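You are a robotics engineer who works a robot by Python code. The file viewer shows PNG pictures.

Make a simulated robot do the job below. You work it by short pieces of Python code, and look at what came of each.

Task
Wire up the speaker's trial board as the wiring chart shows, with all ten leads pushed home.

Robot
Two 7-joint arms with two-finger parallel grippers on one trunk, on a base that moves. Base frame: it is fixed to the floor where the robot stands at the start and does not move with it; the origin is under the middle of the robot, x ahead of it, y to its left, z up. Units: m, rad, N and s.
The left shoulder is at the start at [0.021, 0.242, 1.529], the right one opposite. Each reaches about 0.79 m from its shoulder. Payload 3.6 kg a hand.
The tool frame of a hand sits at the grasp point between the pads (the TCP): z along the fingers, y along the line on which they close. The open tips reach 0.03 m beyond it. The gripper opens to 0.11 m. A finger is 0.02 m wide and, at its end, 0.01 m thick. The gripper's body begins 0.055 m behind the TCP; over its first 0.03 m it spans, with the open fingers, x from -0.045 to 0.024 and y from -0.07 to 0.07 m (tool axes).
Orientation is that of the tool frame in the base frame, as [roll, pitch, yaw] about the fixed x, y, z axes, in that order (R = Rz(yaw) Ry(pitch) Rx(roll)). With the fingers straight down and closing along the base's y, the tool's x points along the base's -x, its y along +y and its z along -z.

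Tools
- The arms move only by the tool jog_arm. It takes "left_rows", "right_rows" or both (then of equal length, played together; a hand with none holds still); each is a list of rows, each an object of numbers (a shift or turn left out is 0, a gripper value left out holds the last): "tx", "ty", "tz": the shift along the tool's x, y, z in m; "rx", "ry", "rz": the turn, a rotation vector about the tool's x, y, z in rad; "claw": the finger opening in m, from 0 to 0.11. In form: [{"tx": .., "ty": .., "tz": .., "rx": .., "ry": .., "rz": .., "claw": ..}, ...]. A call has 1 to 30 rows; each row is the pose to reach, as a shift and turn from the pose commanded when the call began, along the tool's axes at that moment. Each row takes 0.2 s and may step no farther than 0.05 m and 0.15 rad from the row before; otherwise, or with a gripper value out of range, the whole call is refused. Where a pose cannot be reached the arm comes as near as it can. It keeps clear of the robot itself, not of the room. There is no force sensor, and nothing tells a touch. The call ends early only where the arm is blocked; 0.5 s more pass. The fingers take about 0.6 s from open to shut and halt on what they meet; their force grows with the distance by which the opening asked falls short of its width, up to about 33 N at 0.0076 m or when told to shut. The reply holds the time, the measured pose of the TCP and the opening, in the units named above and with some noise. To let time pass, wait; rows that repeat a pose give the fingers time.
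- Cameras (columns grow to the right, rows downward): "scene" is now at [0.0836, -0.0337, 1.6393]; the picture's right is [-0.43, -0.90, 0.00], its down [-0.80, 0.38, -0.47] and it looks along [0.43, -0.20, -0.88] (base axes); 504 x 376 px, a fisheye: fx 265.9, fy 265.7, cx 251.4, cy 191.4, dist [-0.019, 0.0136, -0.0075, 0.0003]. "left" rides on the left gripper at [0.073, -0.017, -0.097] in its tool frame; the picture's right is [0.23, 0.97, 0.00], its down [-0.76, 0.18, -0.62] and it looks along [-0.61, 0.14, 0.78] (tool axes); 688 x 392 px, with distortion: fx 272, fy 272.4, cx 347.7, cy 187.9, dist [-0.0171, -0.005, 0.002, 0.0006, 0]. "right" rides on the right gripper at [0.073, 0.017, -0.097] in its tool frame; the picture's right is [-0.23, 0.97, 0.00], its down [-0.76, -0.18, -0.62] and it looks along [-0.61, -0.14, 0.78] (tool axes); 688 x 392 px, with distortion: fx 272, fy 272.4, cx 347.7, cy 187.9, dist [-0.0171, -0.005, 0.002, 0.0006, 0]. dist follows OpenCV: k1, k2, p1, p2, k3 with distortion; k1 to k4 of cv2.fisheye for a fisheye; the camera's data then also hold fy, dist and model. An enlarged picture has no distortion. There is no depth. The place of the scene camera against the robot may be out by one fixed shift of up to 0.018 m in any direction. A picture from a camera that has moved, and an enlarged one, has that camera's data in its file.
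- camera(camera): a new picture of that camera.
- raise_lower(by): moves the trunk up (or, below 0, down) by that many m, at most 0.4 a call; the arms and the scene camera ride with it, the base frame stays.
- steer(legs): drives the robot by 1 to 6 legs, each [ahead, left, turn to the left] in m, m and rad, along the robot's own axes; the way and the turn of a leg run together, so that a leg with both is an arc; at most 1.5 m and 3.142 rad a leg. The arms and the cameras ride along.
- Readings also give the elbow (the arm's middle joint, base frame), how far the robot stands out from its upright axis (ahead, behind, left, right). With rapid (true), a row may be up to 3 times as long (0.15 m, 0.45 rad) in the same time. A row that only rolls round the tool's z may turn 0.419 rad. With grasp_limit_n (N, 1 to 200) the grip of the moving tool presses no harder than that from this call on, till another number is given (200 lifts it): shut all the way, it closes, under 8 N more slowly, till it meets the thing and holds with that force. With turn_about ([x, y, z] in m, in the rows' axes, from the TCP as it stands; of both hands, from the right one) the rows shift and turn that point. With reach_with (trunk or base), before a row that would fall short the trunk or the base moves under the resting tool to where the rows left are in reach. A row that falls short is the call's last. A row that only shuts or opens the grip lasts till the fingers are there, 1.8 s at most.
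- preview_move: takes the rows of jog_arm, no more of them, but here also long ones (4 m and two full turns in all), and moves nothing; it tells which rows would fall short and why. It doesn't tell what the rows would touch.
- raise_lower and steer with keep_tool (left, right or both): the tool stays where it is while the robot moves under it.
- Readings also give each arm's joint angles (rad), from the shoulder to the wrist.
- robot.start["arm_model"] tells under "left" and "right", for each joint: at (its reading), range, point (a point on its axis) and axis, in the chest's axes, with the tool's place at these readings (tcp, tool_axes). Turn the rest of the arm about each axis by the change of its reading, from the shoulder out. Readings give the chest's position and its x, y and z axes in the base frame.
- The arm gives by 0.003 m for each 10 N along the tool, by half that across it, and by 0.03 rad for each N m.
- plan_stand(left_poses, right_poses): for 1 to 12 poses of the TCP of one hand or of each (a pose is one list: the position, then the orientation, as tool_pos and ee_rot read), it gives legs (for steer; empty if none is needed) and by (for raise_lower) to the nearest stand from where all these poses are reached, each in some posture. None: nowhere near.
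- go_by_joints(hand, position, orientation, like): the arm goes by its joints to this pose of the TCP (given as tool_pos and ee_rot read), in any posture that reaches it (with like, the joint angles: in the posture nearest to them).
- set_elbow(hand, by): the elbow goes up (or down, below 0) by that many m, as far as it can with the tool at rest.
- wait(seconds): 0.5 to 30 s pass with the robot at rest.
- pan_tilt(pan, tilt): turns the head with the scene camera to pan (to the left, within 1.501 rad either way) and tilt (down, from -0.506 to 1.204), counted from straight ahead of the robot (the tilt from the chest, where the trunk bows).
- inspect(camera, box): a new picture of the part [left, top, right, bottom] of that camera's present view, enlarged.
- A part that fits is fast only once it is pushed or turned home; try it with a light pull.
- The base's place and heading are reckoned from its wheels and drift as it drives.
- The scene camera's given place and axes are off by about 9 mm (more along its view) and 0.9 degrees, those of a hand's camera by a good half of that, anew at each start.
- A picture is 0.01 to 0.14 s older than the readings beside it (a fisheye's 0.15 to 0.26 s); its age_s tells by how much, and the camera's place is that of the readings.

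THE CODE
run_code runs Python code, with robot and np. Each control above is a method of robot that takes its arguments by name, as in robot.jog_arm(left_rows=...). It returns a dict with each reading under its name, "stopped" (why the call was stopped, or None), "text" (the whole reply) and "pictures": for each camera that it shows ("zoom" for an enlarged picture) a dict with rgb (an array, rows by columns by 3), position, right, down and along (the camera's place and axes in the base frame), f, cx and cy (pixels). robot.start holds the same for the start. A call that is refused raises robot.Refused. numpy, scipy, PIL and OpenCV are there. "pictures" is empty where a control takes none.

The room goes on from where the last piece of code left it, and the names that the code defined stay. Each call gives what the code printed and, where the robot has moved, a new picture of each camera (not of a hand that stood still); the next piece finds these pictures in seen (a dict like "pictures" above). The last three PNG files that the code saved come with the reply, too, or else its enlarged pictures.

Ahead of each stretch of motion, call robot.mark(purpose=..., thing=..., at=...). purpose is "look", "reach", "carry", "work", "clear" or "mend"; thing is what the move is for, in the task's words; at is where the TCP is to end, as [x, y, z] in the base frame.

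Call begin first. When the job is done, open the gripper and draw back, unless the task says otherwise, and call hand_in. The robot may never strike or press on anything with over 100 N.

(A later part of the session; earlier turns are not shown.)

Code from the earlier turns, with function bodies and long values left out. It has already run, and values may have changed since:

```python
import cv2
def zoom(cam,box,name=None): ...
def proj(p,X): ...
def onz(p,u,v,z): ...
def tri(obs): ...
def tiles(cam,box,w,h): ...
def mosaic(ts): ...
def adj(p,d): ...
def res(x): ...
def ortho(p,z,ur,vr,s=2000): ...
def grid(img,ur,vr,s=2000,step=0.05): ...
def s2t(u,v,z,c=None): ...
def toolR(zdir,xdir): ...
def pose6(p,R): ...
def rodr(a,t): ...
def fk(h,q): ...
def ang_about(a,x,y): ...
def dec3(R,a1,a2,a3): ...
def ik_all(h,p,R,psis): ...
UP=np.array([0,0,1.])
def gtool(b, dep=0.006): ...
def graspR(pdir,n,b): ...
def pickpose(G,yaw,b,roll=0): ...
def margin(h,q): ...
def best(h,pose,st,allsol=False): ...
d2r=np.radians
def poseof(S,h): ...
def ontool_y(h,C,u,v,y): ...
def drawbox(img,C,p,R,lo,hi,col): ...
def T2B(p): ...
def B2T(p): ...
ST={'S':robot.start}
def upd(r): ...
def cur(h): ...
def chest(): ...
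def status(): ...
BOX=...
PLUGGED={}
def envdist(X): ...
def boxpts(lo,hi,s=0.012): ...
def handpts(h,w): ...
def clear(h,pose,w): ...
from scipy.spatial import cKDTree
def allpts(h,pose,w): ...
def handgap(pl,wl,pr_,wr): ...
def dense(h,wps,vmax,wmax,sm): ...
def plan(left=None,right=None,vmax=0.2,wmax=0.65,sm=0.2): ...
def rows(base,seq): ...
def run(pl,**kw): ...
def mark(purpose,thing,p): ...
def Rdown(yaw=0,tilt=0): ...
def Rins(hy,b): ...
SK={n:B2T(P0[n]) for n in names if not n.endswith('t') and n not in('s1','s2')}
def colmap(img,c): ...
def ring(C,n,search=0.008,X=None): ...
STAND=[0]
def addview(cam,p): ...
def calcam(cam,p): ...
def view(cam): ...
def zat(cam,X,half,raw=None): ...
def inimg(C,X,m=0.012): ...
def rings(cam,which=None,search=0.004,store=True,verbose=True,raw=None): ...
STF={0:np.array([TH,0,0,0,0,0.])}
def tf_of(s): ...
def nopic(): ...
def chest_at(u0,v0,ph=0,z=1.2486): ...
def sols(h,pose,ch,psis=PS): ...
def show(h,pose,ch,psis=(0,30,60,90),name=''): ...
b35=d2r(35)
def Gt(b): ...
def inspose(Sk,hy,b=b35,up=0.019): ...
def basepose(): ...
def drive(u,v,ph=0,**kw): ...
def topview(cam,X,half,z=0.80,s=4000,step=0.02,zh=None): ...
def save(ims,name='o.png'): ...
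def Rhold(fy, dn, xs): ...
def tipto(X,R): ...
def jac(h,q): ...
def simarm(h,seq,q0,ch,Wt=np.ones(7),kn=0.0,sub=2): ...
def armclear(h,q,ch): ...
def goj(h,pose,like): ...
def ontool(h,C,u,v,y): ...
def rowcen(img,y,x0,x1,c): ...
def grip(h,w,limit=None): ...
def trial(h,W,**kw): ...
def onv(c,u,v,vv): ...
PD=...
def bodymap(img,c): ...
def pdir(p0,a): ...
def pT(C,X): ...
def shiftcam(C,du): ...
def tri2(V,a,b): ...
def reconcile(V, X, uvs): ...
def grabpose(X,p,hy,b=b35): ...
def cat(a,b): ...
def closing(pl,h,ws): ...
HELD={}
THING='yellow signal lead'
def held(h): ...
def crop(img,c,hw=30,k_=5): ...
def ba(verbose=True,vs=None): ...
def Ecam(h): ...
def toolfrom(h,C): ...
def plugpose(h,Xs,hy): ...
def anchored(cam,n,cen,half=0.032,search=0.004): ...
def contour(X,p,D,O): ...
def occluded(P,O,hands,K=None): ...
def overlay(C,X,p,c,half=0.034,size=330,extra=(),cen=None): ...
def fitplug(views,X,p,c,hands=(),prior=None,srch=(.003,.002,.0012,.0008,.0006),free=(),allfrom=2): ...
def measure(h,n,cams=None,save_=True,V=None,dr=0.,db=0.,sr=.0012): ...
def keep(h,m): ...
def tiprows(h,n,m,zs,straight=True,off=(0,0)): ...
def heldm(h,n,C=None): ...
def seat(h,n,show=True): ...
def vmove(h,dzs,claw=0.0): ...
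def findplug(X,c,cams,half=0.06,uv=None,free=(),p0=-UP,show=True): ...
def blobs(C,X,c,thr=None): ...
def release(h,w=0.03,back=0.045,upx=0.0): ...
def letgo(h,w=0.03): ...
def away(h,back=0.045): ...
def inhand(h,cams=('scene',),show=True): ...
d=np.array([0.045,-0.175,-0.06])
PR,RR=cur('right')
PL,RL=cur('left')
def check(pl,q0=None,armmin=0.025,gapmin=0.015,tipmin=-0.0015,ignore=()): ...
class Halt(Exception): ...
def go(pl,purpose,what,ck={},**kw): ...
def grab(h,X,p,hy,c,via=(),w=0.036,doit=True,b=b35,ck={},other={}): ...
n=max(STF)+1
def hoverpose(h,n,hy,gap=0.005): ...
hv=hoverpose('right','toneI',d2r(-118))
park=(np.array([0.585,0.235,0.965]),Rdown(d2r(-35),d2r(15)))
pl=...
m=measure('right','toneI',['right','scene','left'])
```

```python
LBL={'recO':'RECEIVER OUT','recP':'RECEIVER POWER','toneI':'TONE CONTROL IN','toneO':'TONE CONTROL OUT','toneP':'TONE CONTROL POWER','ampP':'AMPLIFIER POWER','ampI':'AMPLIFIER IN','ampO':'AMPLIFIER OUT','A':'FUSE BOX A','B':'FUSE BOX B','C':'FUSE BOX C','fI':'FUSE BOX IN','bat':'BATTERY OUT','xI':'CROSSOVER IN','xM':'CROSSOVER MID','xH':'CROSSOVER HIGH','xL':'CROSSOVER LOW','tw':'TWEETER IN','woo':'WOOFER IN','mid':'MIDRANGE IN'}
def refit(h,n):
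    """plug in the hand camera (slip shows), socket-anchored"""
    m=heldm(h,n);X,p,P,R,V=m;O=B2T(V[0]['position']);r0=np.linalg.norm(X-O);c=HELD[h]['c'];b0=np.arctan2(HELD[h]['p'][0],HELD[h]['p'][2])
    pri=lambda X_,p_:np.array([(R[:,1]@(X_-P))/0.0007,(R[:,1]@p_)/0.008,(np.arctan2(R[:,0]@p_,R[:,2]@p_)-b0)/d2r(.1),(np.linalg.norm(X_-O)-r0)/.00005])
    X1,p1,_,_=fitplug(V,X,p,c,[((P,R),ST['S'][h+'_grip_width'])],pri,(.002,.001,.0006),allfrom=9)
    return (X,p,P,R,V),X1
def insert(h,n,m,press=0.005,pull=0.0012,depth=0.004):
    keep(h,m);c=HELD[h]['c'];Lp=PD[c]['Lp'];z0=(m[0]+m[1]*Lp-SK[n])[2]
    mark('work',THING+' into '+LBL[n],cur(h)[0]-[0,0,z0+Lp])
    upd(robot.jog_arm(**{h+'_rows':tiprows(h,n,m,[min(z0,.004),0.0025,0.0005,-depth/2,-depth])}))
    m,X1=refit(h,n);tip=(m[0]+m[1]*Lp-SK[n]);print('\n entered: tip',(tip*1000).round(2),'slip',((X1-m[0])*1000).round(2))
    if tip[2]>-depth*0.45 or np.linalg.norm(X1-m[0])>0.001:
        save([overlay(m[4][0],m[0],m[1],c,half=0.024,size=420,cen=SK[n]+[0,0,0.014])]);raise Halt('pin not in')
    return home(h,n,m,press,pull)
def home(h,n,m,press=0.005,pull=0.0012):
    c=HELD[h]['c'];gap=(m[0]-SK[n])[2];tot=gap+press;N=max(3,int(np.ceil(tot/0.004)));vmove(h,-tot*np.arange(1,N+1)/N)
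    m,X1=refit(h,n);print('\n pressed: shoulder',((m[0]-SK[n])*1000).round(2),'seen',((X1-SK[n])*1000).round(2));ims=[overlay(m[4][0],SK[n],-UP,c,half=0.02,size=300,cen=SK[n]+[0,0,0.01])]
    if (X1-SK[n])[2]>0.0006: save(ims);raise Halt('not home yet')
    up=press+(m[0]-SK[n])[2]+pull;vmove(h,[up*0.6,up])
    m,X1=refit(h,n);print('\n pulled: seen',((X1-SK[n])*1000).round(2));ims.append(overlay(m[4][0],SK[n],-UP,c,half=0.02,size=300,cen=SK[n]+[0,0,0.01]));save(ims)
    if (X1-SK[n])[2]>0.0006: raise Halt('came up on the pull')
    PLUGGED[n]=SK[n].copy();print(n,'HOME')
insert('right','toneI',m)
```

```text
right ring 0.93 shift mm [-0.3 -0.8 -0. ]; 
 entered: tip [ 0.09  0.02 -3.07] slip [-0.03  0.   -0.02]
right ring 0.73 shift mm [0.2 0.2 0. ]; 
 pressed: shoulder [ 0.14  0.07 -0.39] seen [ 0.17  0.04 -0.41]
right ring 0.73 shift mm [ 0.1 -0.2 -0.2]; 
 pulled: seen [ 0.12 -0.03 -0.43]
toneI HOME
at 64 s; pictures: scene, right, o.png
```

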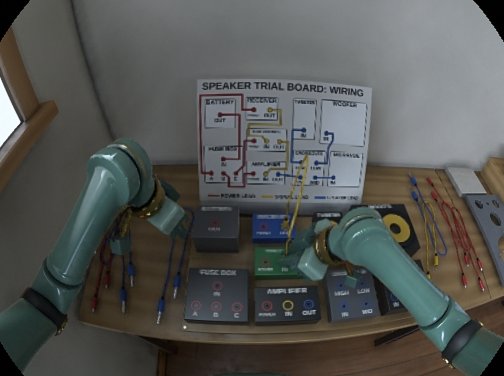

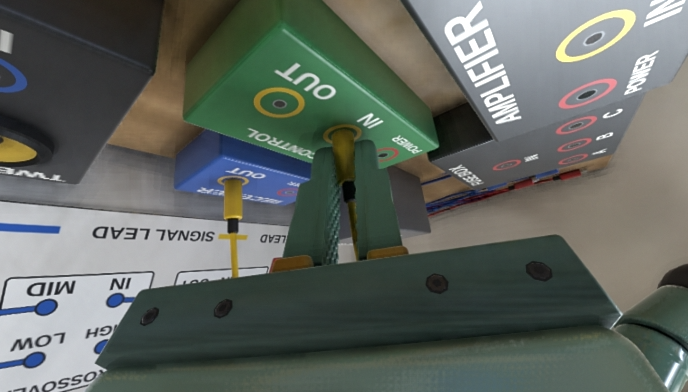

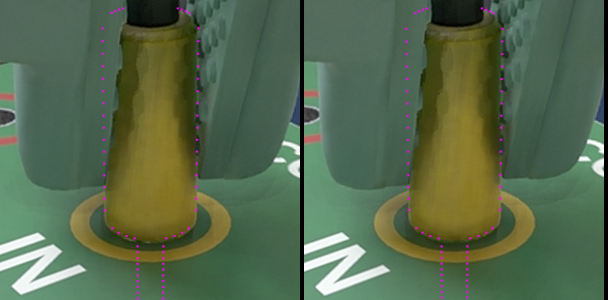

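```python
letgo('right')
wait_r=inspose([0.50,-0.03,0.97],d2r(-122))
pl=plan(right=away('right',0.05)+[(*wait_r,0.04)]);go(pl,'clear',THING,dict(ignore=['toneI']))
THING='blue speaker lead'
mark('reach',THING,[0.555,0.155,0.965]);drive(0.125,0.005)
def relocal(sets):
    for cam,w in sets.items(): rings(cam,[n for n in w if n not in PLUGGED],search=0.012)
    ba()
relocal({'scene':['A','C','ampI','xM','bat','tw','recP'],'left':['fI','bat','recP','toneP'],'right':['fI','A','toneP','toneO','recP']});status()
save([topview('left',(0.58,0.28),0.09,0.802,3500),topview('scene',(0.58,0.28),0.09,0.802,3500)])
```

```text
right width 0.0303 t 64.3
right OK 9 rows tip:0.009/tone@0 finger:0.026/tone@0 | arm (0.099, 'mid') margin 0.03 j4 err 0.0000 q [ 0.46  0.73 -0.6   2.48  1.46 -1.82  0.7 ] E [ 0.31 -0.36  1.03]
gap 0.167
right end err mm [-0.1  1.8 -2.1] deg [ 0.02 -0.44 -0.27] w 0.0424
base (np.float64(0.12583555440878766), np.float64(0.001935684975551655), np.float64(0.004301656094225059))
scene {'A': (-1.1, -0.1), 'C': (-1.0, -0.4), 'ampI': (-1.0, -0.7), 'xM': (-0.8, -0.8), 'tw': (-0.8, -0.8), 'recP': (-0.6, -0.3)}
left {'bat': (1.2, 1.1), 'toneP': (1.7, 1.0)}
right {'fI': (-0.3, 3.4), 'A': (-0.6, 3.7), 'toneP': (0.2, 2.7), 'toneO': (0.2, 2.1), 'recP': (0.5, 2.6)}
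rms 0.53 fingers 0.33 [0.0098 0.0011 0.0302] {'scene': [-5.2, -4.7, 8.4, -2.2, 1.6, -1.1], 'right': [-0.5, -4.4, -3.7, 4.8, 7.3, -11.5], 'left': [3.6, 3.8, 5.5, 4.8, -6.8, -1.1]} stand [-0.2939 -0.0008  0.001   0.0001  0.0001 -0.0001]
t 67.9 chest [0.1595 0.0016 1.2478] ypr [0.1 5.6 0. ] out [0.477, 0.307, 0.427, 0.513]
left [0.5618 0.1537 0.9633] z [ 0.211 -0.147 -0.966] x [-0.79   0.557 -0.257] w 0.0198 q [ 0.6   0.42 -0.56  2.05  1.64 -2.46  1.17] E [0.341 0.357 1.   ]
right [ 0.4698 -0.1175  1.0025] z [ 0.312  0.483 -0.818] x [-0.436 -0.692 -0.575] w 0.0394 q [ 0.45  0.73 -0.61  2.49  1.44 -1.81  0.7 ] E [ 0.29  -0.435  1.027]
Traceback (most recent call last):
  File "code58", line 11, in <module>
    save([topview('left',(0.58,0.28),0.09,0.802,3500),topview('scene',(0.58,0.28),0.09,0.802,3500)])
          ~~~~~~~^^^^^^^^^^^^^^^^^^^^^^^^^^^^^^^^^^^^
  File "code21", line 7, in topview
    return grid(ortho(calcam(cam,zz),z,ur,vr,s),ur,vr,s,step)
                      ~~~~~~^^^^^^^^
  File "code16", line 2, in calcam
    def calcam(cam,p): return adj(p,CAL[cam])
                              ~~~^^^^^^^^^^^^
  File "code6", line 13, in adj
    q=dict(p);R=camR(p)@Rot.from_rotvec(d[3:6]).as_matrix()
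TypeError: 'NoneType' object is not iterable
at 68 s; pictures: scene, right, left, 355_zoom.png, 356_zoom.png, 357_zoom.png
```

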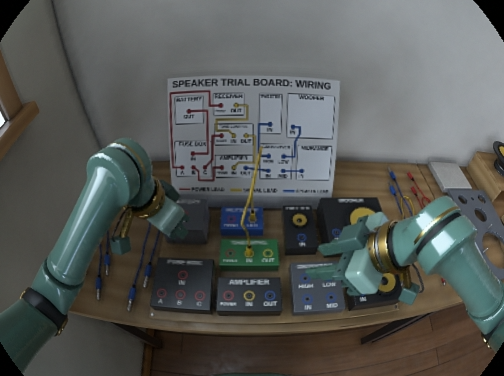

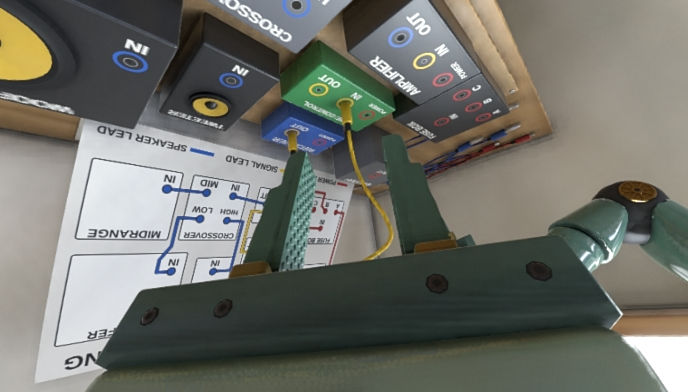

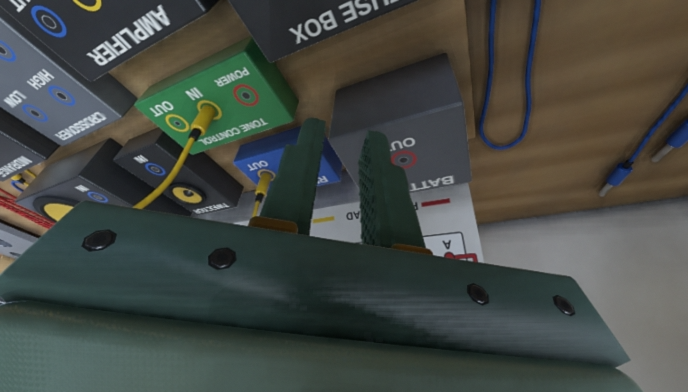

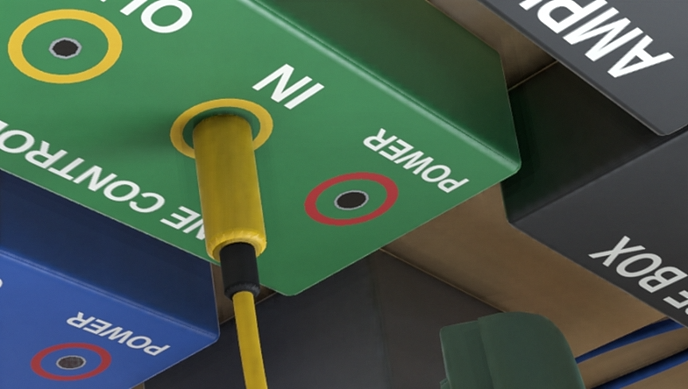

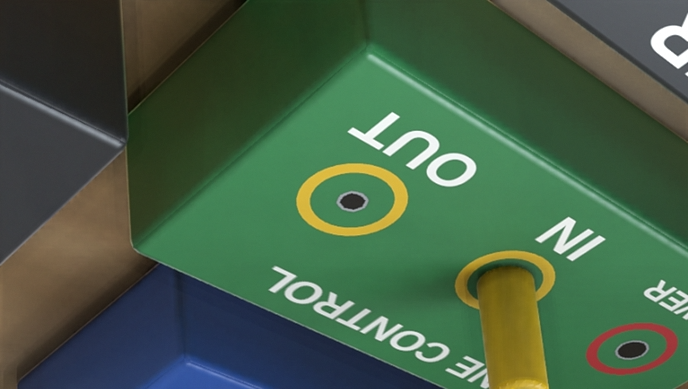

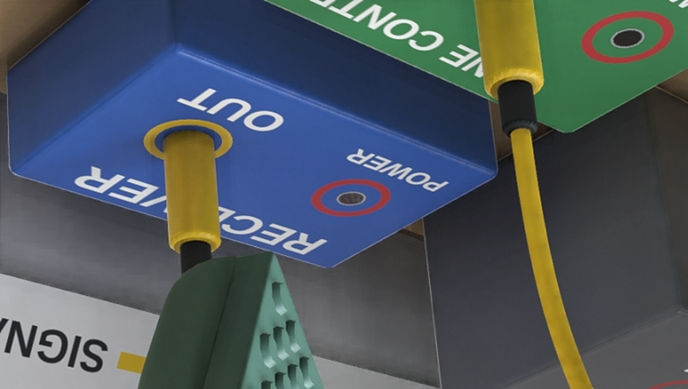

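```python
def topview(cam,X,half,z=0.802,s=3500,step=0.02,zh=None):
    zz=zat(cam,[X[0],X[1],z],zh or half);ur=(X[0]-half,X[0]+half);vr=(X[1]-half,X[1]+half)
    if zz is None: zz=view(cam)
    return grid(ortho(calcam(cam,zz),z,ur,vr,s),ur,vr,s,step)
def pickplan(h,uv,yaw,w=0.02,via=(),tilt=1,roll=0,z=0.8020,hi=0.07):
    Rp=Rdown(d2r(yaw),d2r(tilt))@rodr(np.array([1.,0,0]),d2r(roll));pk=tipto([uv[0],uv[1],z],Rp)
    return list(via)+[(pk[0]+[0,0,hi],Rp,w),(pk[0],Rp,w,0.4)]
W=pickplan('left',(0.612,0.2865),3,roll=0,hi=0.10)
print(check(plan(left=W)))
save([topview('left',(0.67,0.28),0.07),topview('scene',(0.57,0.28),0.09)])
```

```text
left BAD 17 rows tip:-0.000/table@16 finger:0.022/table@16 body:0.007/bat@16 | arm (0.076, 'lwall') margin 0.39 j6 err 0.0000 q [ 0.57  0.45 -0.45  1.45  1.29 -2.1   1.11] E [0.33 0.37 1.  ]
gap 0.200
False
at 68 s; pictures: o.png
```

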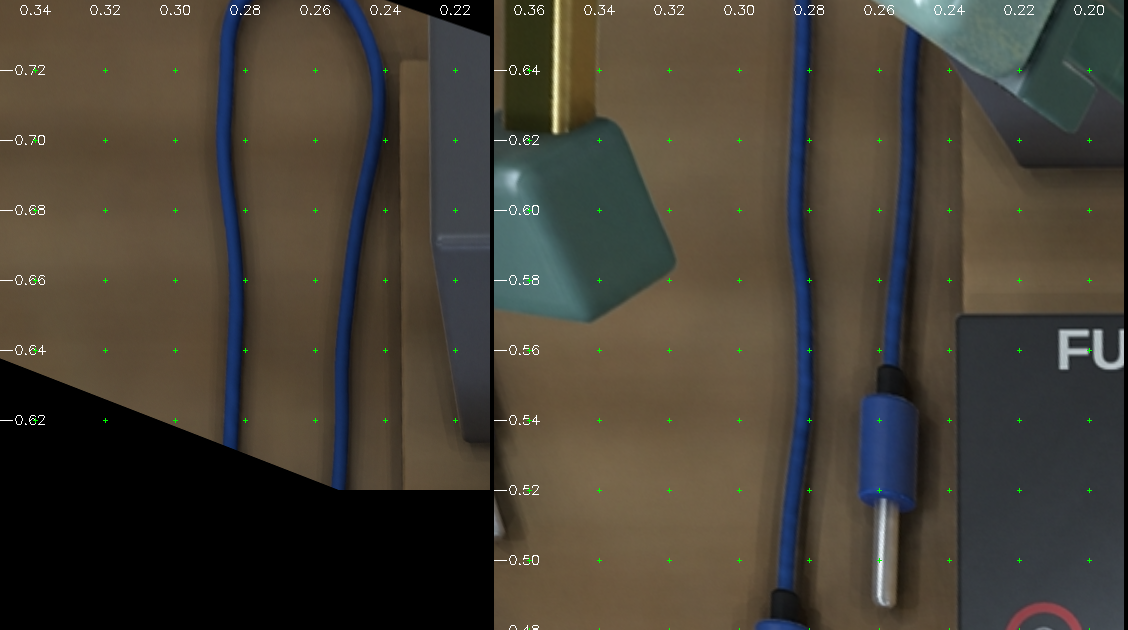

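```python
BOX['bat']=((0.61,0.114,0.8),(0.70,0.219,0.8826))
def pick(h,W,limit=12,doclose=True):
    go(plan(**{h:W}),'reach',THING);P,R=cur(h);a=zat(h,P+R[:,2]*0.028,0.022)['rgb'];ims=[cv2.resize(a,None,fx=.6,fy=.6)]
    if doclose:
        grip(h,0.0,limit);ims.append(cv2.resize(zat(h,P+R[:,2]*0.028,0.022)['rgb'],None,fx=.6,fy=.6))
    save(ims)
pick('left',pickplan('left',(0.610,0.286),1,hi=0.10))
P,R=cur('left')
W=[(P+[0,0.003,0.06],R,0,0.6),(*tipto([0.65,0.28,1.05],Rdown(d2r(-15),d2r(60))),0),(*tipto([0.66,0.265,1.32],Rdown(d2r(-25),d2r(90))),0),(*tipto([0.53,0.13,1.335],Rhold(d2r(-75),0,-1)@rodr(UP,d2r(25))),0),(*tipto([0.495,0.005,1.335],Rhold(d2r(-85),0,-1)),0,0.6)]
pl=plan(left=W,wmax=0.72,vmax=0.22);print(check(pl),[w[1][:,0].round(2) for w in W])
```

```text
left OK 16 rows tip:-0.000/table@15 finger:0.022/table@15 body:0.009/bat@15 | arm (0.075, 'lwall') margin 0.39 j6 err 0.0000 q [ 0.56  0.45 -0.44  1.46  1.3  -2.1   1.08] E [0.33 0.37 1.  ]
gap 0.200
left end err mm [-1.   1.3  0.5] deg [-0.04  0.03  0.16] w 0.0198
left width 0.0032 t 72.6
left BAD 35 rows tip:0.001/table@0 finger:0.023/table@0 body:0.011/bat@0 | arm (-0.018, 'sill') margin 0.20 j4 err 0.0000 q [ 1.04  0.53 -0.44  2.26  1.95 -1.07  1.8 ] E [0.42 0.39 1.11]
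gap 0.225
False [array([-1.  , -0.02, -0.01]), array([-0.48,  0.13, -0.87]), array([-0.,  0., -1.]), array([-0.88, -0.23, -0.42]), array([-1.  , -0.09,  0.  ])]
at 73 s; pictures: scene, left, o.png
```

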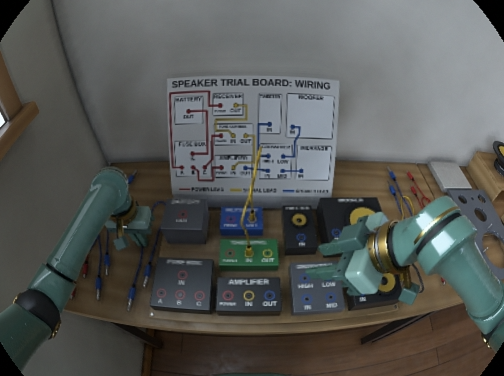

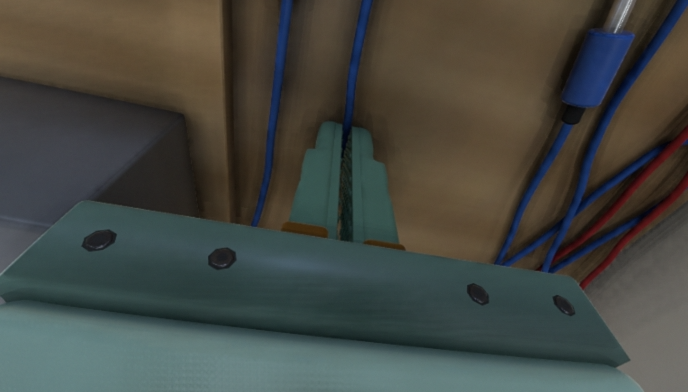

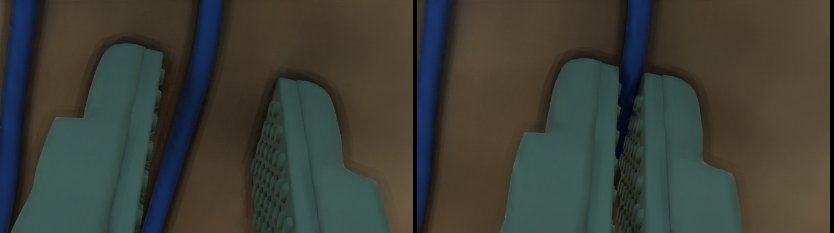

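```python
def armonly(h,W,q0=None,**kw):
    pl=plan(**{h:W},**kw);ch=chest();seq=pl[h];sm=simarm(h,seq,ST['S'][h+'_joint angles'] if q0 is None else q0,ch)
    return min(armclear(h,s[0],ch)[0] for s in sm),min(margin(h,s[0]).min() for s in sm),max(s[2] for s in sm),sm[-1][1].round(2),min(clear(h,s[:2],0.004)['wrist'][0] for s in seq[::2])
ql=[s[2] for s in sols('left',cur('left'),chest(),d2r([8])) if s[2][5]<0 and s[2][0]<2][0]
for yw,v2,u2 in[(0,0.25,0.68),(-10,0.24,0.68),(10,0.26,0.68),(-25,0.22,0.67)]:
    W=[(P+[0,0.003,0.06],R,0,0.6),(*tipto([0.65,0.275,1.05],Rdown(d2r(yw/2),d2r(55))),0),(*tipto([u2,v2,1.32],Rdown(d2r(yw),d2r(88))),0),(*tipto([0.56,0.10,1.335],Rhold(d2r(-60),0,-1)@rodr(UP,d2r(35))),0),(*tipto([0.495,0.005,1.335],Rhold(d2r(-85),0,-1)),0,0.6)]
    print(yw,v2,armonly('left',W),armonly('left',W,ql))
```

```text
0 0.25 (0.051, np.float64(0.14128097935669004), np.float64(2.8488867455145164e-16), array([0.43, 0.3 , 1.06]), 0.0687) (0.104, np.float64(0.14131089142650843), np.float64(2.752914272635932e-16), array([0.42, 0.21, 1.05]), 0.0687)
-10 0.24 (0.049, np.float64(0.15804485727183692), np.float64(3.4728737408192905e-16), array([0.42, 0.33, 1.07]), 0.0687) (0.104, np.float64(0.15806205508317195), np.float64(3.850011461770415e-16), array([0.42, 0.24, 1.05]), 0.0687)
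10 0.26 (0.055, np.float64(0.12339836492184997), np.float64(3.272333080576483e-16), array([0.43, 0.27, 1.05]), 0.0687) (0.104, np.float64(0.12341293131630948), np.float64(3.1909635188159844e-16), array([0.42, 0.17, 1.06]), 0.0687)
-25 0.22 (0.043, np.float64(0.17932325863262522), np.float64(2.976657818792766e-16), array([0.42, 0.34, 1.08]), 0.0687) (0.104, np.float64(0.17934084139622097), np.float64(3.7961461764307425e-16), array([0.42, 0.26, 1.05]), 0.0687)
at 73 s; pictures: none, as the robot has not moved
```

```python
from scipy.ndimage import uniform_filter1d
_dense=dense
BOXF=[0]
def dense(h,wps,vmax,wmax,sm):
    A=_dense(h,wps,vmax,wmax,sm);n=int(BOXF[0]/0.01)
    if n:
        A=np.r_[np.repeat(A[:1],n//2,0),A,np.repeat(A[-1:],n//2,0)];A=uniform_filter1d(A,n,axis=0,mode='nearest')
    return A
def planS(T=1.2,**kw):
    BOXF[0]=T
    try: return plan(**{'sm':0.08,**kw})
    finally: BOXF[0]=0
W=[(P+[0,0.003,0.07],R,0,0.8),(*tipto([0.65,0.275,1.06],Rdown(0,d2r(55))),0),(*tipto([0.68,0.25,1.36],Rdown(0,d2r(88))),0),(*tipto([0.545,0.11,1.34],Rhold(d2r(-60),0,-1)@rodr(UP,d2r(35))),0),(*tipto([0.495,0.005,1.335],Rhold(d2r(-85),0,-1)),0)]
pl=planS(left=W,wmax=0.74,vmax=0.245);go(pl,'carry',THING)
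def settle(maxt=8):
    upd(robot.wait(seconds=1.0))
status()
```

```text
left OK 36 rows tip:0.000/table@0 finger:0.022/table@0 body:0.011/bat@0 | arm (0.052, 'lwall') margin 0.15 j4 err 0.0000 q [ 0.92  0.16 -0.18  2.26  1.97 -1.58  1.98] E [0.43 0.29 1.06]
gap 0.225
left end err mm [-2.9  1.7  0.8] deg [-0.32 -0.25 -0.11] w 0.0036
t 80.8 chest [0.161  0.0025 1.2488] ypr [ 0.1  5.6 -0. ] out [0.405, 0.307, 0.339, 0.512]
left [0.4896 0.0346 1.3358] z [ 0.085 -0.996  0.006] x [-0.996 -0.085 -0.004] w 0.0036 q [ 0.92  0.15 -0.17  2.27  1.96 -1.59  1.99] E [0.428 0.286 1.059]
right [ 0.4709 -0.1158  1.0014] z [ 0.312  0.483 -0.818] x [-0.436 -0.692 -0.575] w 0.0394 q [ 0.45  0.73 -0.61  2.49  1.44 -1.81  0.7 ] E [ 0.29  -0.435  1.027]
at 81 s; pictures: scene, left
```

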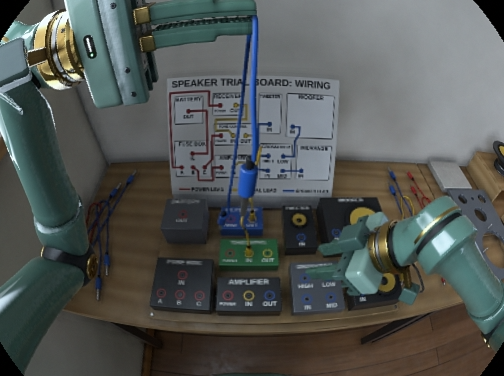

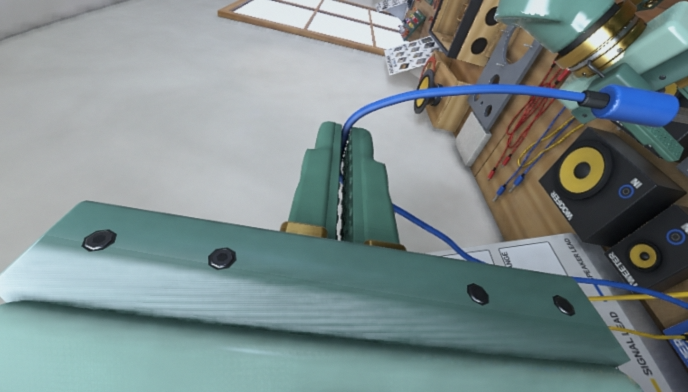

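```python
upd(robot.wait(seconds=1.5))
a=zoom('scene',[180,130,310,290]);b=view('right');save([a['rgb'],b['rgb']])
```

```text
at 86 s; pictures: scene, o.png
```

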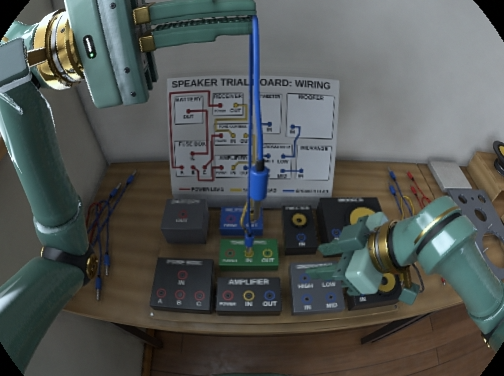

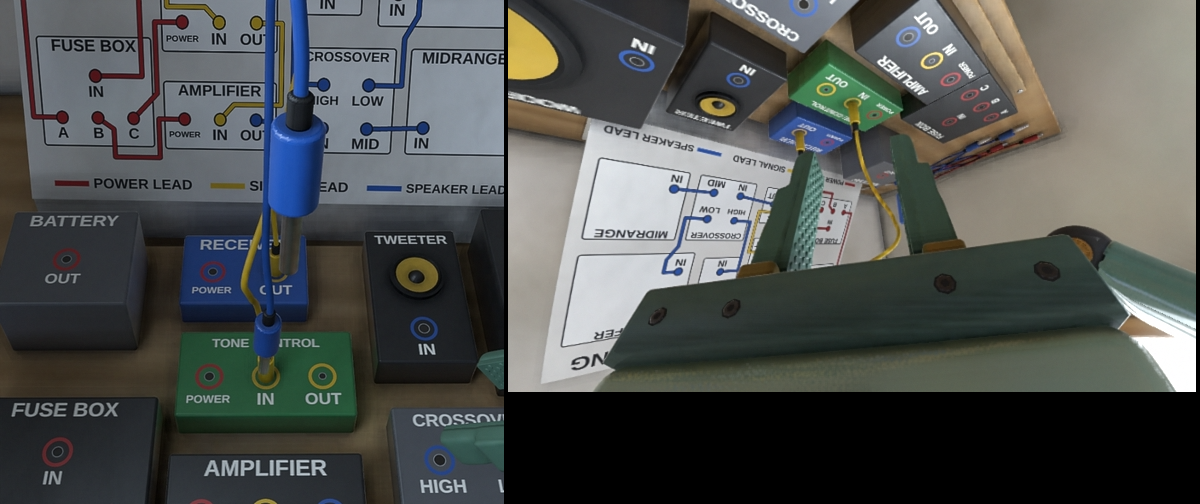

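```python
X,e=tri2([calcam('scene',a),calcam('right',b)],(267,338),(397,208));print(X,e)
def pregrab(h,Xc,hy,c,stand=0.05,via=(),w=0.04,ck={},other={}):
    g=grabpose(np.array(Xc)-UP*PD[c]['L']/2,-UP,hy);ap=g[1][:,2]*[1,1,0.4];ap/=np.linalg.norm(ap)
    go(plan(**other,**{h:list(via)+[(g[0]-ap*stand,g[1],w)]}),'reach',THING,ck)
pregrab('right',X,d2r(-118),'b')
f1=findplug(X,'b',['scene','right'],half=0.04,free=('rb','L','rp','Lp','ro'))
```

```text
[0.5199 0.0105 0.9835] 0.0022222409566219625
right OK 7 rows  | arm (0.118, 'midc') margin 0.03 j4 err 0.0000 q [ 0.71  0.47 -0.8   2.34  1.51 -1.98  0.85] E [ 0.36 -0.36  1.02]
gap 0.147
right end err mm [ 0.3 -1.6 -0.4] deg [-0.22 -0.18 -0.1 ] w 0.0394
{'rb': 7.55, 'L': 30.8, 'rp': 3.23, 'Lp': 30.32, 'ro': 3.51}
plug [0.5173 0.01   0.9705] [-0.011  0.044 -0.999] [82, 78] 0.77 ray gap 3.3 mm
at 88 s; pictures: scene, right, o.png
```

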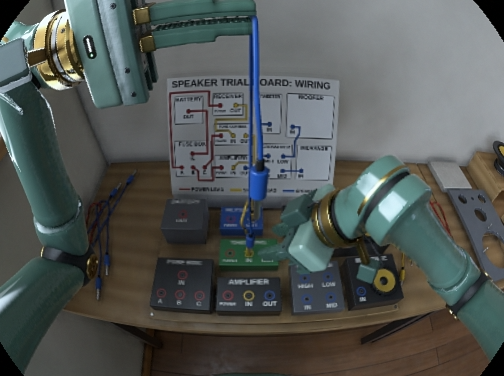

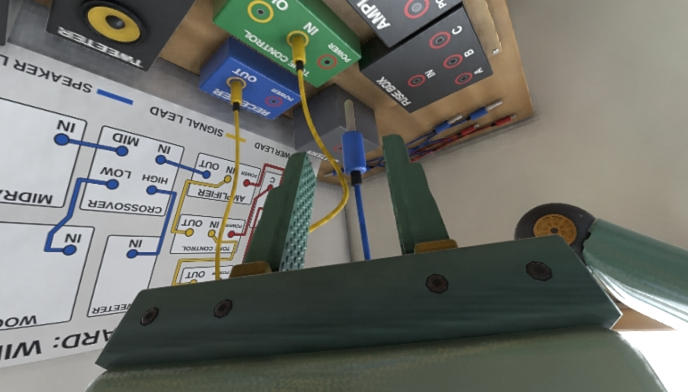

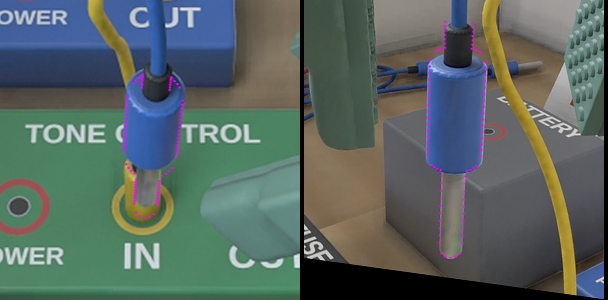

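```python
PD['b'].update(rb=.0075,L=.0305,rp=.0032,Lp=.030)
def findplug(X,c,cams,half=0.06,uv=None,free=(),p0=-UP,show=True):
    X=np.array(X,float);L=PD[c]['L']
    if uv is None:
        V=[calcam(k_,zat(k_,X,half)) for k_ in cams];B=[blobs(C,X,c) for C in V];cand=[]
        for a in B[0]:
            for b in B[1]: Y,e=tri2(V,a,b);cand.append((e/0.002+np.linalg.norm(Y-X)/0.03,Y,a,b,e))
        if not cand or min(x[0] for x in cand)>5: save([C['rgb'] for C in V]);ST['V']=V;raise Halt('plug not found %s'%B)
        _,Y,a,b,e=min(cand,key=lambda x:x[0])
    else: V=ST['V'];a,b=uv;Y,e=tri2(V,a,b)
    ST['V']=V;W=[calcam(k_,zat(k_,Y,0.036+PD[c]['Lp']*.3)) for k_ in cams];p=np.array(p0,float);Xs=Y+p*L/2;hands=[(cur(h),ST['S'][h+'_grip_width']) for h in cams if h!='scene']
    for it in range(2):
        px=[];ns=[]
        for C in W:
            O=B2T(C['position']);r0=np.linalg.norm(Xs-O);v=(Xs-O)/r0;c0=p@v
            X1,p1,_,_=fitplug([C],Xs,p,c,hands,lambda X_,p_:np.array([(np.linalg.norm(X_-O)-r0)/.0001,(p_@v-c0)/.01]),(.005,.003,.002,.001,.0007) if it==0 else (.002,.0012,.0008,.0006))
            px.append(pT(C,X1-p1*L/2)[0]);n_=np.cross(X1-O,p1);ns.append(n_/np.linalg.norm(n_))
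        Y,e=tri2(W,*px);M=sum(np.outer(n_,n_) for n_ in ns)+0.002*(np.eye(3)-np.outer(p,p));q=np.linalg.eigh(M)[1][:,0];p=q*np.sign(q@p);Xs=Y+p*L/2
    W=reconcile(W,Y,px);Xs,p,n,r=fitplug(W,Xs,p,c,hands,free=free,srch=(.001,.001,.0008,.0006),allfrom=0);print('plug',Xs,p.round(3),n,round(r,2),'ray gap',round(e*2000,1),'mm')
    if show: save([overlay(C,Xs,p,c,half=0.03+PD[c]['Lp']*.35,size=300) for C in W])
    ST['W']=W;return Xs,p
f1=findplug(X,'b',['scene','right'],half=0.04,free=('rb','L','rp','Lp','ro'))
```

```text
{'rb': 7.55, 'L': 30.32, 'rp': 3.25, 'Lp': 30.32, 'ro': 3.53}
plug [0.5182 0.0101 0.9706] [-0.007  0.047 -0.999] [85, 80] 0.79 ray gap 1.8 mm
at 88 s; pictures: o.png
```

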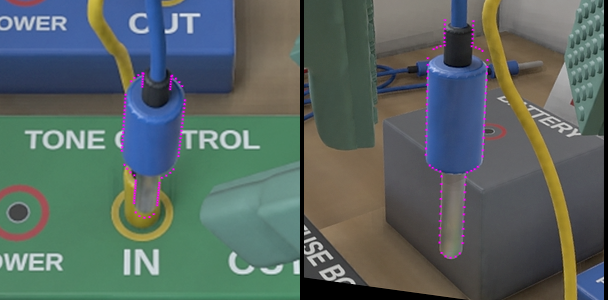

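```python
PD['b'].update(rb=.0075,L=.030,rp=.0032,Lp=.0301)
def grab(h,X,p,hy,c,via=(),w=0.038,doit=True,b=b35,ck={},other={}):
    g=grabpose(X,p,hy,b);ap=g[1][:,2]*[1,1,0.4];ap/=np.linalg.norm(ap);near=not via and np.linalg.norm(cur(h)[0]-g[0])<0.065
    pl=plan(**other,**{h:list(via)+([] if near else[(g[0]-ap*0.04,g[1],w)])+[(g[0],g[1],w,0.6)]});pl=closing(pl,h,[0.026,0.016,0.0])
    if not doit: return check(pl,**ck)
    go(pl,'reach',THING,ck,grasp_limit_n=200);P,R=cur(h);HELD[h]=dict(X=(R.T@(X-P)+g[1].T@(X-g[0]))/2*[1,0,1],p=np.array([np.sin(b),0,np.cos(b)]),c=c)
    if abs(ST['S'][h+'_grip_width']-2*PD[c]['rb']+0.0015)>0.002: raise Halt('odd grip width')
grab('right',*f1,d2r(-118),'b');inhand('right',cams=(),show=False)
hv=hoverpose('right','tw',d2r(-118))
pl=plan(left=[(*tipto([0.575,-0.055,1.205],Rhold(d2r(-72),d2r(15),-1)),0)],right=[(hv[0]+[-0.02,0,0.04],hv[1],0),(hv[0]+[0,0,0.012],hv[1],0),(*hv,0,0.5)],vmax=0.16)
go(pl,'carry',THING+' to TWEETER IN')
m=measure('right','tw',['right','scene','left'])
```

```text
right OK 10 rows  | arm (0.102, 'midc') margin 0.18 j4 err 0.0000 q [ 0.66  0.36 -0.82  2.2   1.36 -1.88  0.73] E [ 0.36 -0.33  1.01]
gap 0.146
right end err mm [-1.2 -0.5  2.3] deg [0.28 0.41 0.03] w 0.0136
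in hand [ 0.0133 -0.0002  0.0373] [ 0.574 -0.002  0.819] [55] 0.73
left OK 11 rows  | arm (0.118, 'fuse') margin 0.24 j4 err 0.0000 q [ 0.76  0.05 -0.38  2.12  1.53 -1.66  1.88] E [0.39 0.25 1.02]
right OK 11 rows  | arm (0.102, 'midc') margin 0.31 j4 err 0.0000 q [ 0.54  0.51 -0.59  1.85  1.4  -1.59  0.09] E [ 0.32 -0.38  1.01]
gap 0.143
left end err mm [ 0.1 -1.2 -0.7] deg [0.38 0.19 0.08] w 0.0036
right end err mm [ 1.2  1.  -1.9] deg [-0.12 -0.37  0.15] w 0.0136
right ring 0.91 shift mm [ 0.3  0.3 -0.4]; scene ring 0.85 shift mm [ 0.7 -0.7  0. ]; left ring 0.68 shift mm [-0.5  1.5  0.6]; 
 hand only tip [0.66 2.49 4.66] | all tip [-0.01  1.59  5.44] shoulder [-0.1   1.45 35.54] p [ 0.003  0.005 -1.   ] [42, 25, 21] 0.78 inhand [ 0.0139 -0.0001  0.036 ] b 35.0
at 95 s; pictures: scene, right, left, o.png
```

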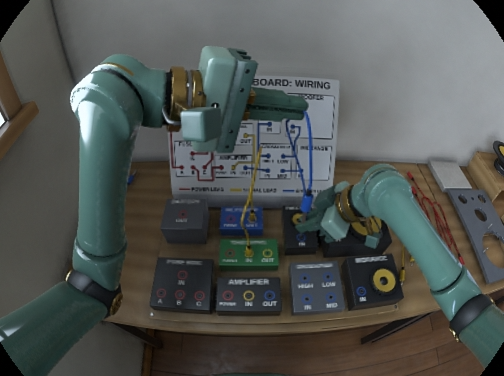

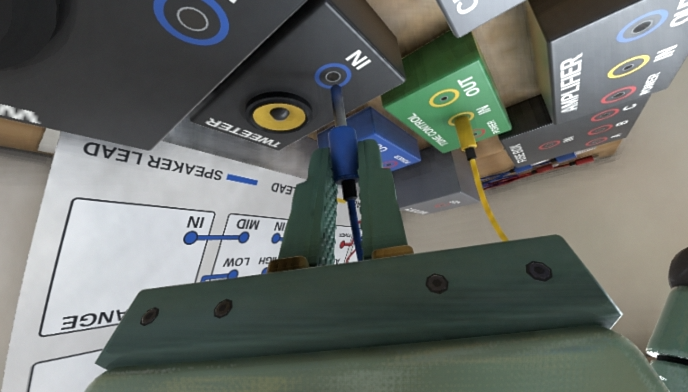

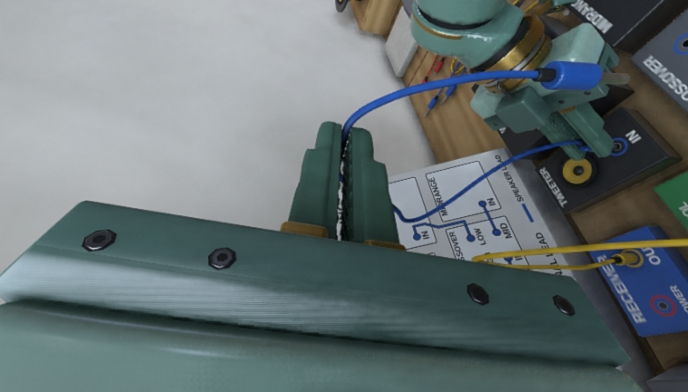

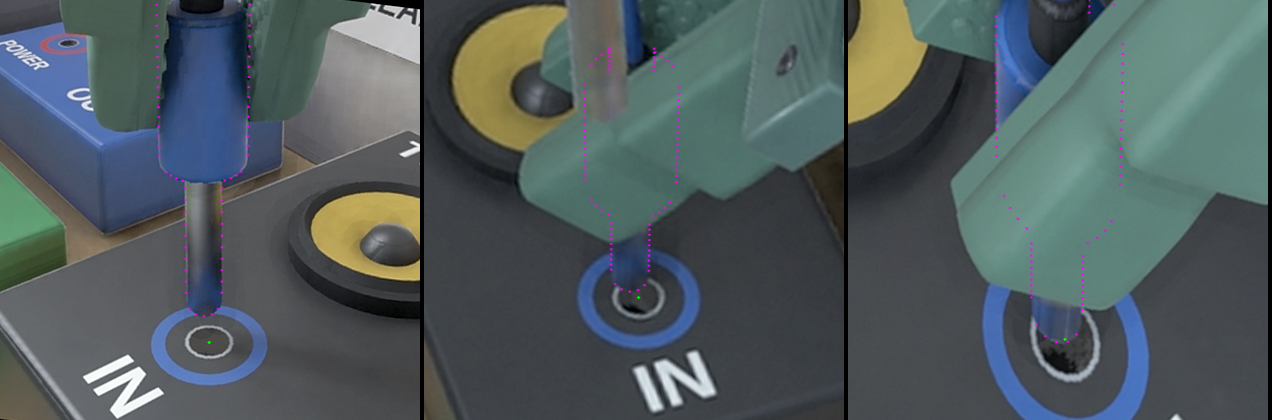

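```python
def seatclear(h,n,m):
    X,p,P,R,V=m;c=clear(h,(P+SK[n]-X,R),0.03);print('at home:',c)
    if min(c[k_][0] for k_ in('finger','body','cam','wrist'))<0.004: raise Halt('tight')
seatclear('right','tw',m);insert('right','tw',m)
```

```text
at home: {'tip': (0.0082, 'tw'), 'finger': (0.025, 'tw'), 'body': (0.0446, 'wooc'), 'cam': (0.0398, 'woo'), 'wrist': (0.0742, 'wooc')}
right ring 0.87 shift mm [-0.2 -1.7  0.3]; 
 entered: tip [-0.11 -0.31 -4.3 ] slip [-0.18  0.13 -0.01]
right ring 0.64 shift mm [ 0.2  0.4 -0.3]; 
 pressed: shoulder [ 0.54  0.65 -0.68] seen [ 0.54  0.76 -0.51]
right ring 0.63 shift mm [-0.1  0.8 -0.7]; 
 pulled: seen [ 0.35  0.51 -0.43]
tw HOME
at 99 s; pictures: scene, right, o.png
```

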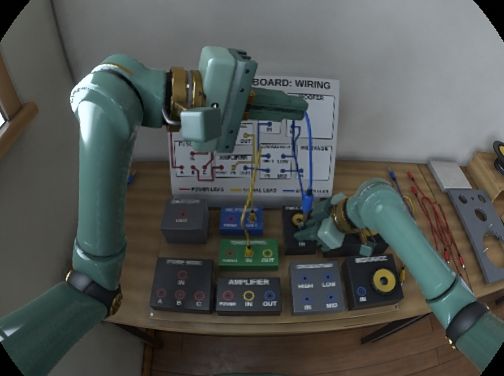

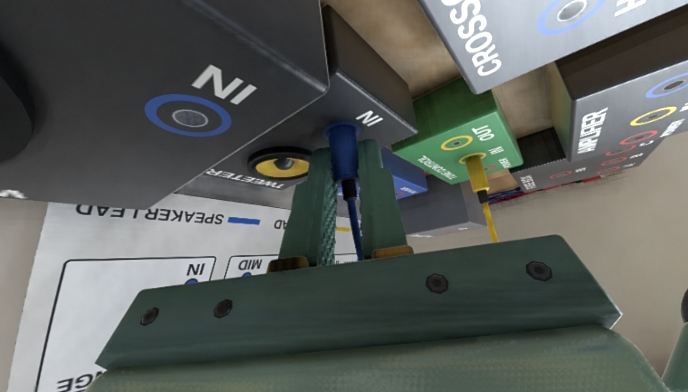

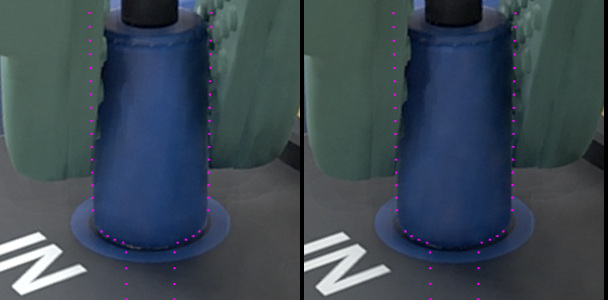

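```python
def shortguess(A):
    P,R=cur(A);return P+R[:,2]*0.035+R[:,0]*0.052-UP*0.12
f2=findplug(shortguess('left'),'b',['scene','left'])
ARCH={}
def arch(a,b,top=None):
    A,B=SK[a]+[0,0,.04],SK[b]+[0,0,.04];d=np.linalg.norm(A-B);Hh=np.sqrt(max(0.245**2-(d/2)**2,0.005))*0.93;t=np.linspace(0,1,50)[:,None]
    s=0.5-0.5*np.cos(np.pi*t);P=A+(B-A)*s+UP*Hh*np.sin(np.pi*t)**0.9
    if top is not None: P=P+np.sin(np.pi*t)**2*(np.array(top)-P[25])
    ARCH[a+'-'+b]=P
arch('recO','toneI')
def soft(pl,extra={}):
    for h,seq in pl.items():
        o={}
        for n,P in {**ARCH,**extra}.items():
            T=cKDTree(P);d=[(min(T.query(Q@R.T+p)[0].min() for Q in handpts(h,max(w,0.012)).values()),i) for i,(p,R,w) in enumerate(seq)];o[n]='%.3f@%d'%min(d)
        print(h,'soft',{k_:v for k_,v in o.items() if float(v.split('@')[0])<0.04})
def hangline(X,p,c,A):
    P,R=cur(A);a=X+p*PD[c]['Lp'];b=X-p*0.09;return np.r_[np.linspace(a,b,14),np.linspace(b,P+R[:,2]*0.028+R[:,0]*0.02,5)]
def upvia(h,f,hy,out=0.10,dn=0.07):
    g=grabpose(*f,hy);hh=np.array([np.cos(hy),np.sin(hy),0]);return away(h,0.055)+[(g[0]+hh*out-UP*dn,g[1],0.038)]
via=upvia('right',f2,d2r(-112),0.07)
g=grabpose(*f2,d2r(-112));ST['wright']=0.03
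pl=plan(right=via+[(g[0]-g[1][:,2]*[1,1,.4]*0.06,g[1],0.038),(*g,0.038,0.6)]);check(pl,ignore=['tw']);soft(pl,{'hang':hangline(*f2,'b','left')});ST['wright']=0
```

```text
plug [ 0.5243 -0.0735  1.0665] [-0.138 -0.009 -0.99 ] [85, 81] 0.95 ray gap 1.4 mm
right OK 14 rows tip:0.009/tw@0 finger:0.025/woo@1 | arm (0.099, 'midc') margin 0.26 j4 err 0.0000 q [ 1.05  0.65 -0.77  2.18  2.04 -1.93  0.76] E [ 0.41 -0.41  1.11]
gap 0.037
right soft {'hang': '0.010@13'}
at 99 s; pictures: o.png
```

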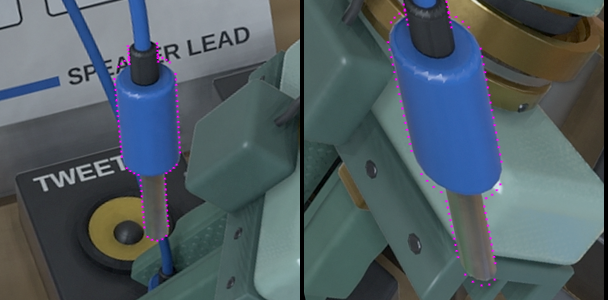

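```python
letgo('right')
grab('right',*f2,d2r(-112),'b',via=upvia('right',f2,d2r(-112),0.07),ck=dict(ignore=['tw']));inhand('right')
PL,RL=cur('left');hv=hoverpose('right','xH',d2r(-118))
park=(np.array([0.60,0.33,0.96]),Rdown(d2r(10),d2r(15)))
ST['wleft']=0.02
WL=[(PL-RL[:,2]*0.05+[0,0,0.0],RL,0.02),(np.array([0.62,0.14,1.2]),Rhold(d2r(-45),d2r(15),-1)@rodr(UP,d2r(45)),0.02),(np.array([0.62,0.27,1.08]),Rdown(0,d2r(55)),0.02),(*park,0.02)]
pl=plan(left=WL,right=[(*cur('right'),0),(*cur('right'),0,0.03),(hv[0]+[0,0,0.03],hv[1],0),(*hv,0,0.5)]);print(check(pl));soft(pl);ST['wleft']=0
```

```text
right width 0.0305 t 99.6
right OK 17 rows tip:0.009/tw@0 finger:0.025/woo@1 | arm (0.1, 'midc') margin 0.26 j4 err 0.0000 q [ 1.05  0.64 -0.77  2.18  2.04 -1.93  0.76] E [ 0.41 -0.41  1.11]
gap 0.037
right end err mm [0.6 0.8 0.7] deg [-0.45  0.01 -0.11] w 0.0133
in hand [ 0.014  -0.0002  0.0364] [ 0.574 -0.006  0.819] [54] 0.66
left OK 25 rows  | arm (0.065, 'lwall') margin 0.18 j4 err 0.0000 q [ 0.49  0.56 -0.2   1.92  1.51 -2.45  1.46] E [0.31 0.4  1.01]
right OK 25 rows  | arm (0.143, 'midc') margin 0.23 j4 err 0.0000 q [ 0.33  0.69 -0.64  2.21  1.28 -1.52  0.27] E [ 0.26 -0.42  1.01]
gap 0.033
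True
left soft {}
right soft {}
at 104 s; pictures: scene, right, o.png
```

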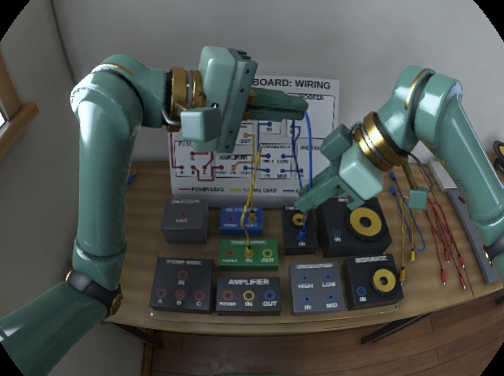

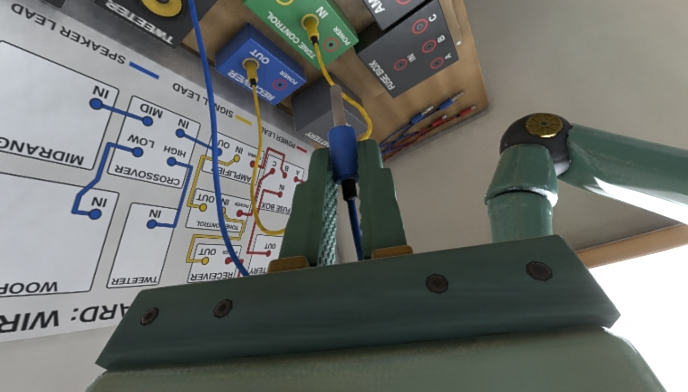

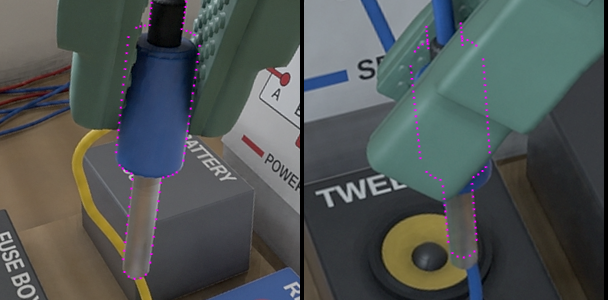

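```python
letgo('left',0.02)
go(pl,'carry',THING+' to CROSSOVER HIGH')
m=measure('right','xH',['right','scene']);seatclear('right','xH',m)
```

```text
left width 0.0203 t 104.4
left OK 25 rows  | arm (0.065, 'lwall') margin 0.18 j4 err 0.0000 q [ 0.49  0.56 -0.2   1.92  1.51 -2.45  1.46] E [0.31 0.4  1.01]
right OK 25 rows  | arm (0.143, 'midc') margin 0.23 j4 err 0.0000 q [ 0.33  0.69 -0.64  2.21  1.28 -1.52  0.27] E [ 0.26 -0.42  1.01]
gap 0.033
left end err mm [2.6 0.7 1.6] deg [ 0.   -0.24 -0.19] w 0.0203
right end err mm [-1.2  0.  -0.7] deg [0.31 0.2  0.25] w 0.0133
right ring 0.90 shift mm [ 0.8 -0.5  1.6]; scene ring 0.68 shift mm [ 1.1 -0.6  0. ]; 
 hand only tip [-1.53  2.12  5.2 ] | all tip [-1.76  1.79  5.54] shoulder [-1.53  1.51 35.64] p [-0.008  0.009 -1.   ] [49, 26] 0.77 inhand [ 0.0142 -0.0001  0.0358] b 34.8
at home: {'tip': (0.008, 'xo'), 'finger': (0.0248, 'xo'), 'body': (0.0572, 'woo'), 'cam': (0.0406, 'mid'), 'wrist': (0.0937, 'mid')}
at 110 s; pictures: scene, right, left, o.png
```

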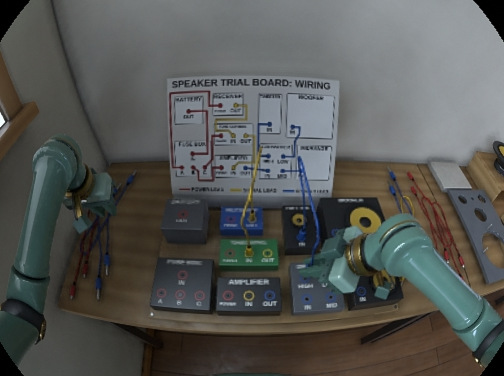

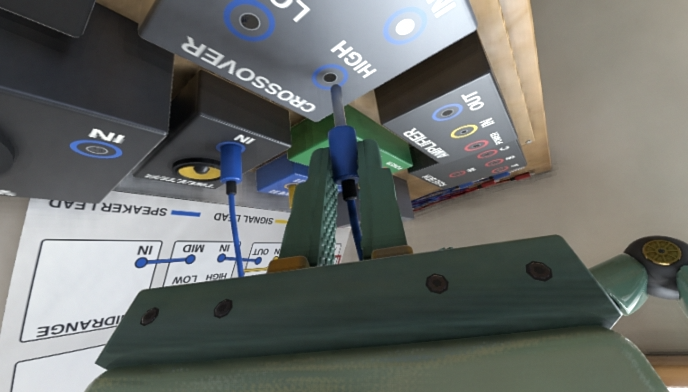

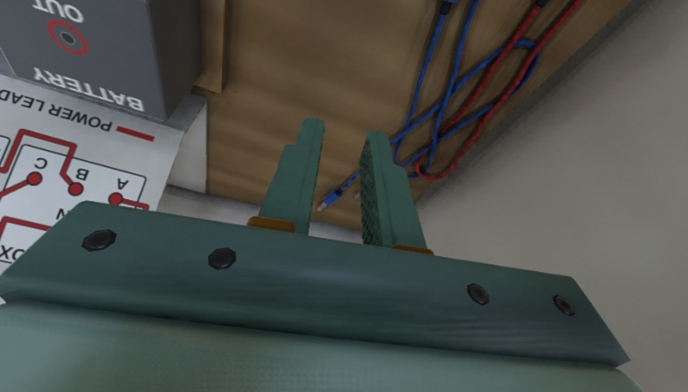

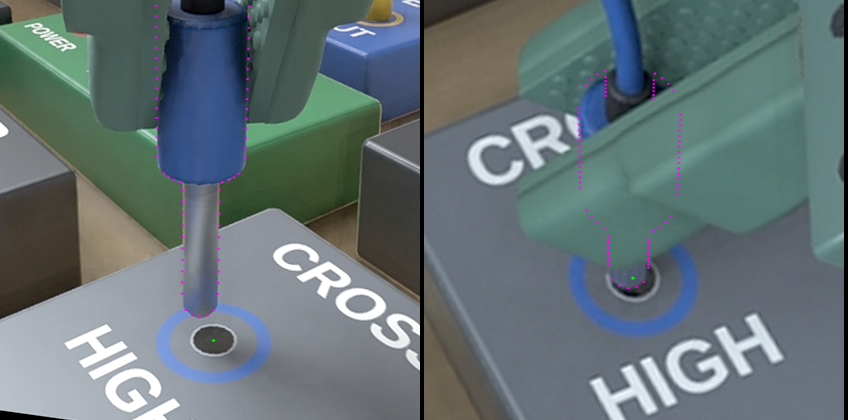

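```python
insert('right','xH',m)
save([topview('left',(0.68,0.44),0.10,s=4000,zh=0.08),topview('scene',(0.58,0.42),0.12,s=3333)],'z1.png')
```

```text
right ring 0.87 shift mm [-0.3  0.9  0.5]; 
 entered: tip [ 0.68  0.19 -3.25] slip [ 0.05 -0.05 -0.01]
right ring 0.64 shift mm [0.5 1.8 0.5]; 
 pressed: shoulder [ 0.79  0.76 -0.93] seen [ 0.77  0.9  -0.75]
right ring 0.64 shift mm [-0.2  0.7  0.1]; 
 pulled: seen [ 0.8   0.86 -0.8 ]
xH HOME
at 114 s; pictures: scene, right, o.png, z1.png
```

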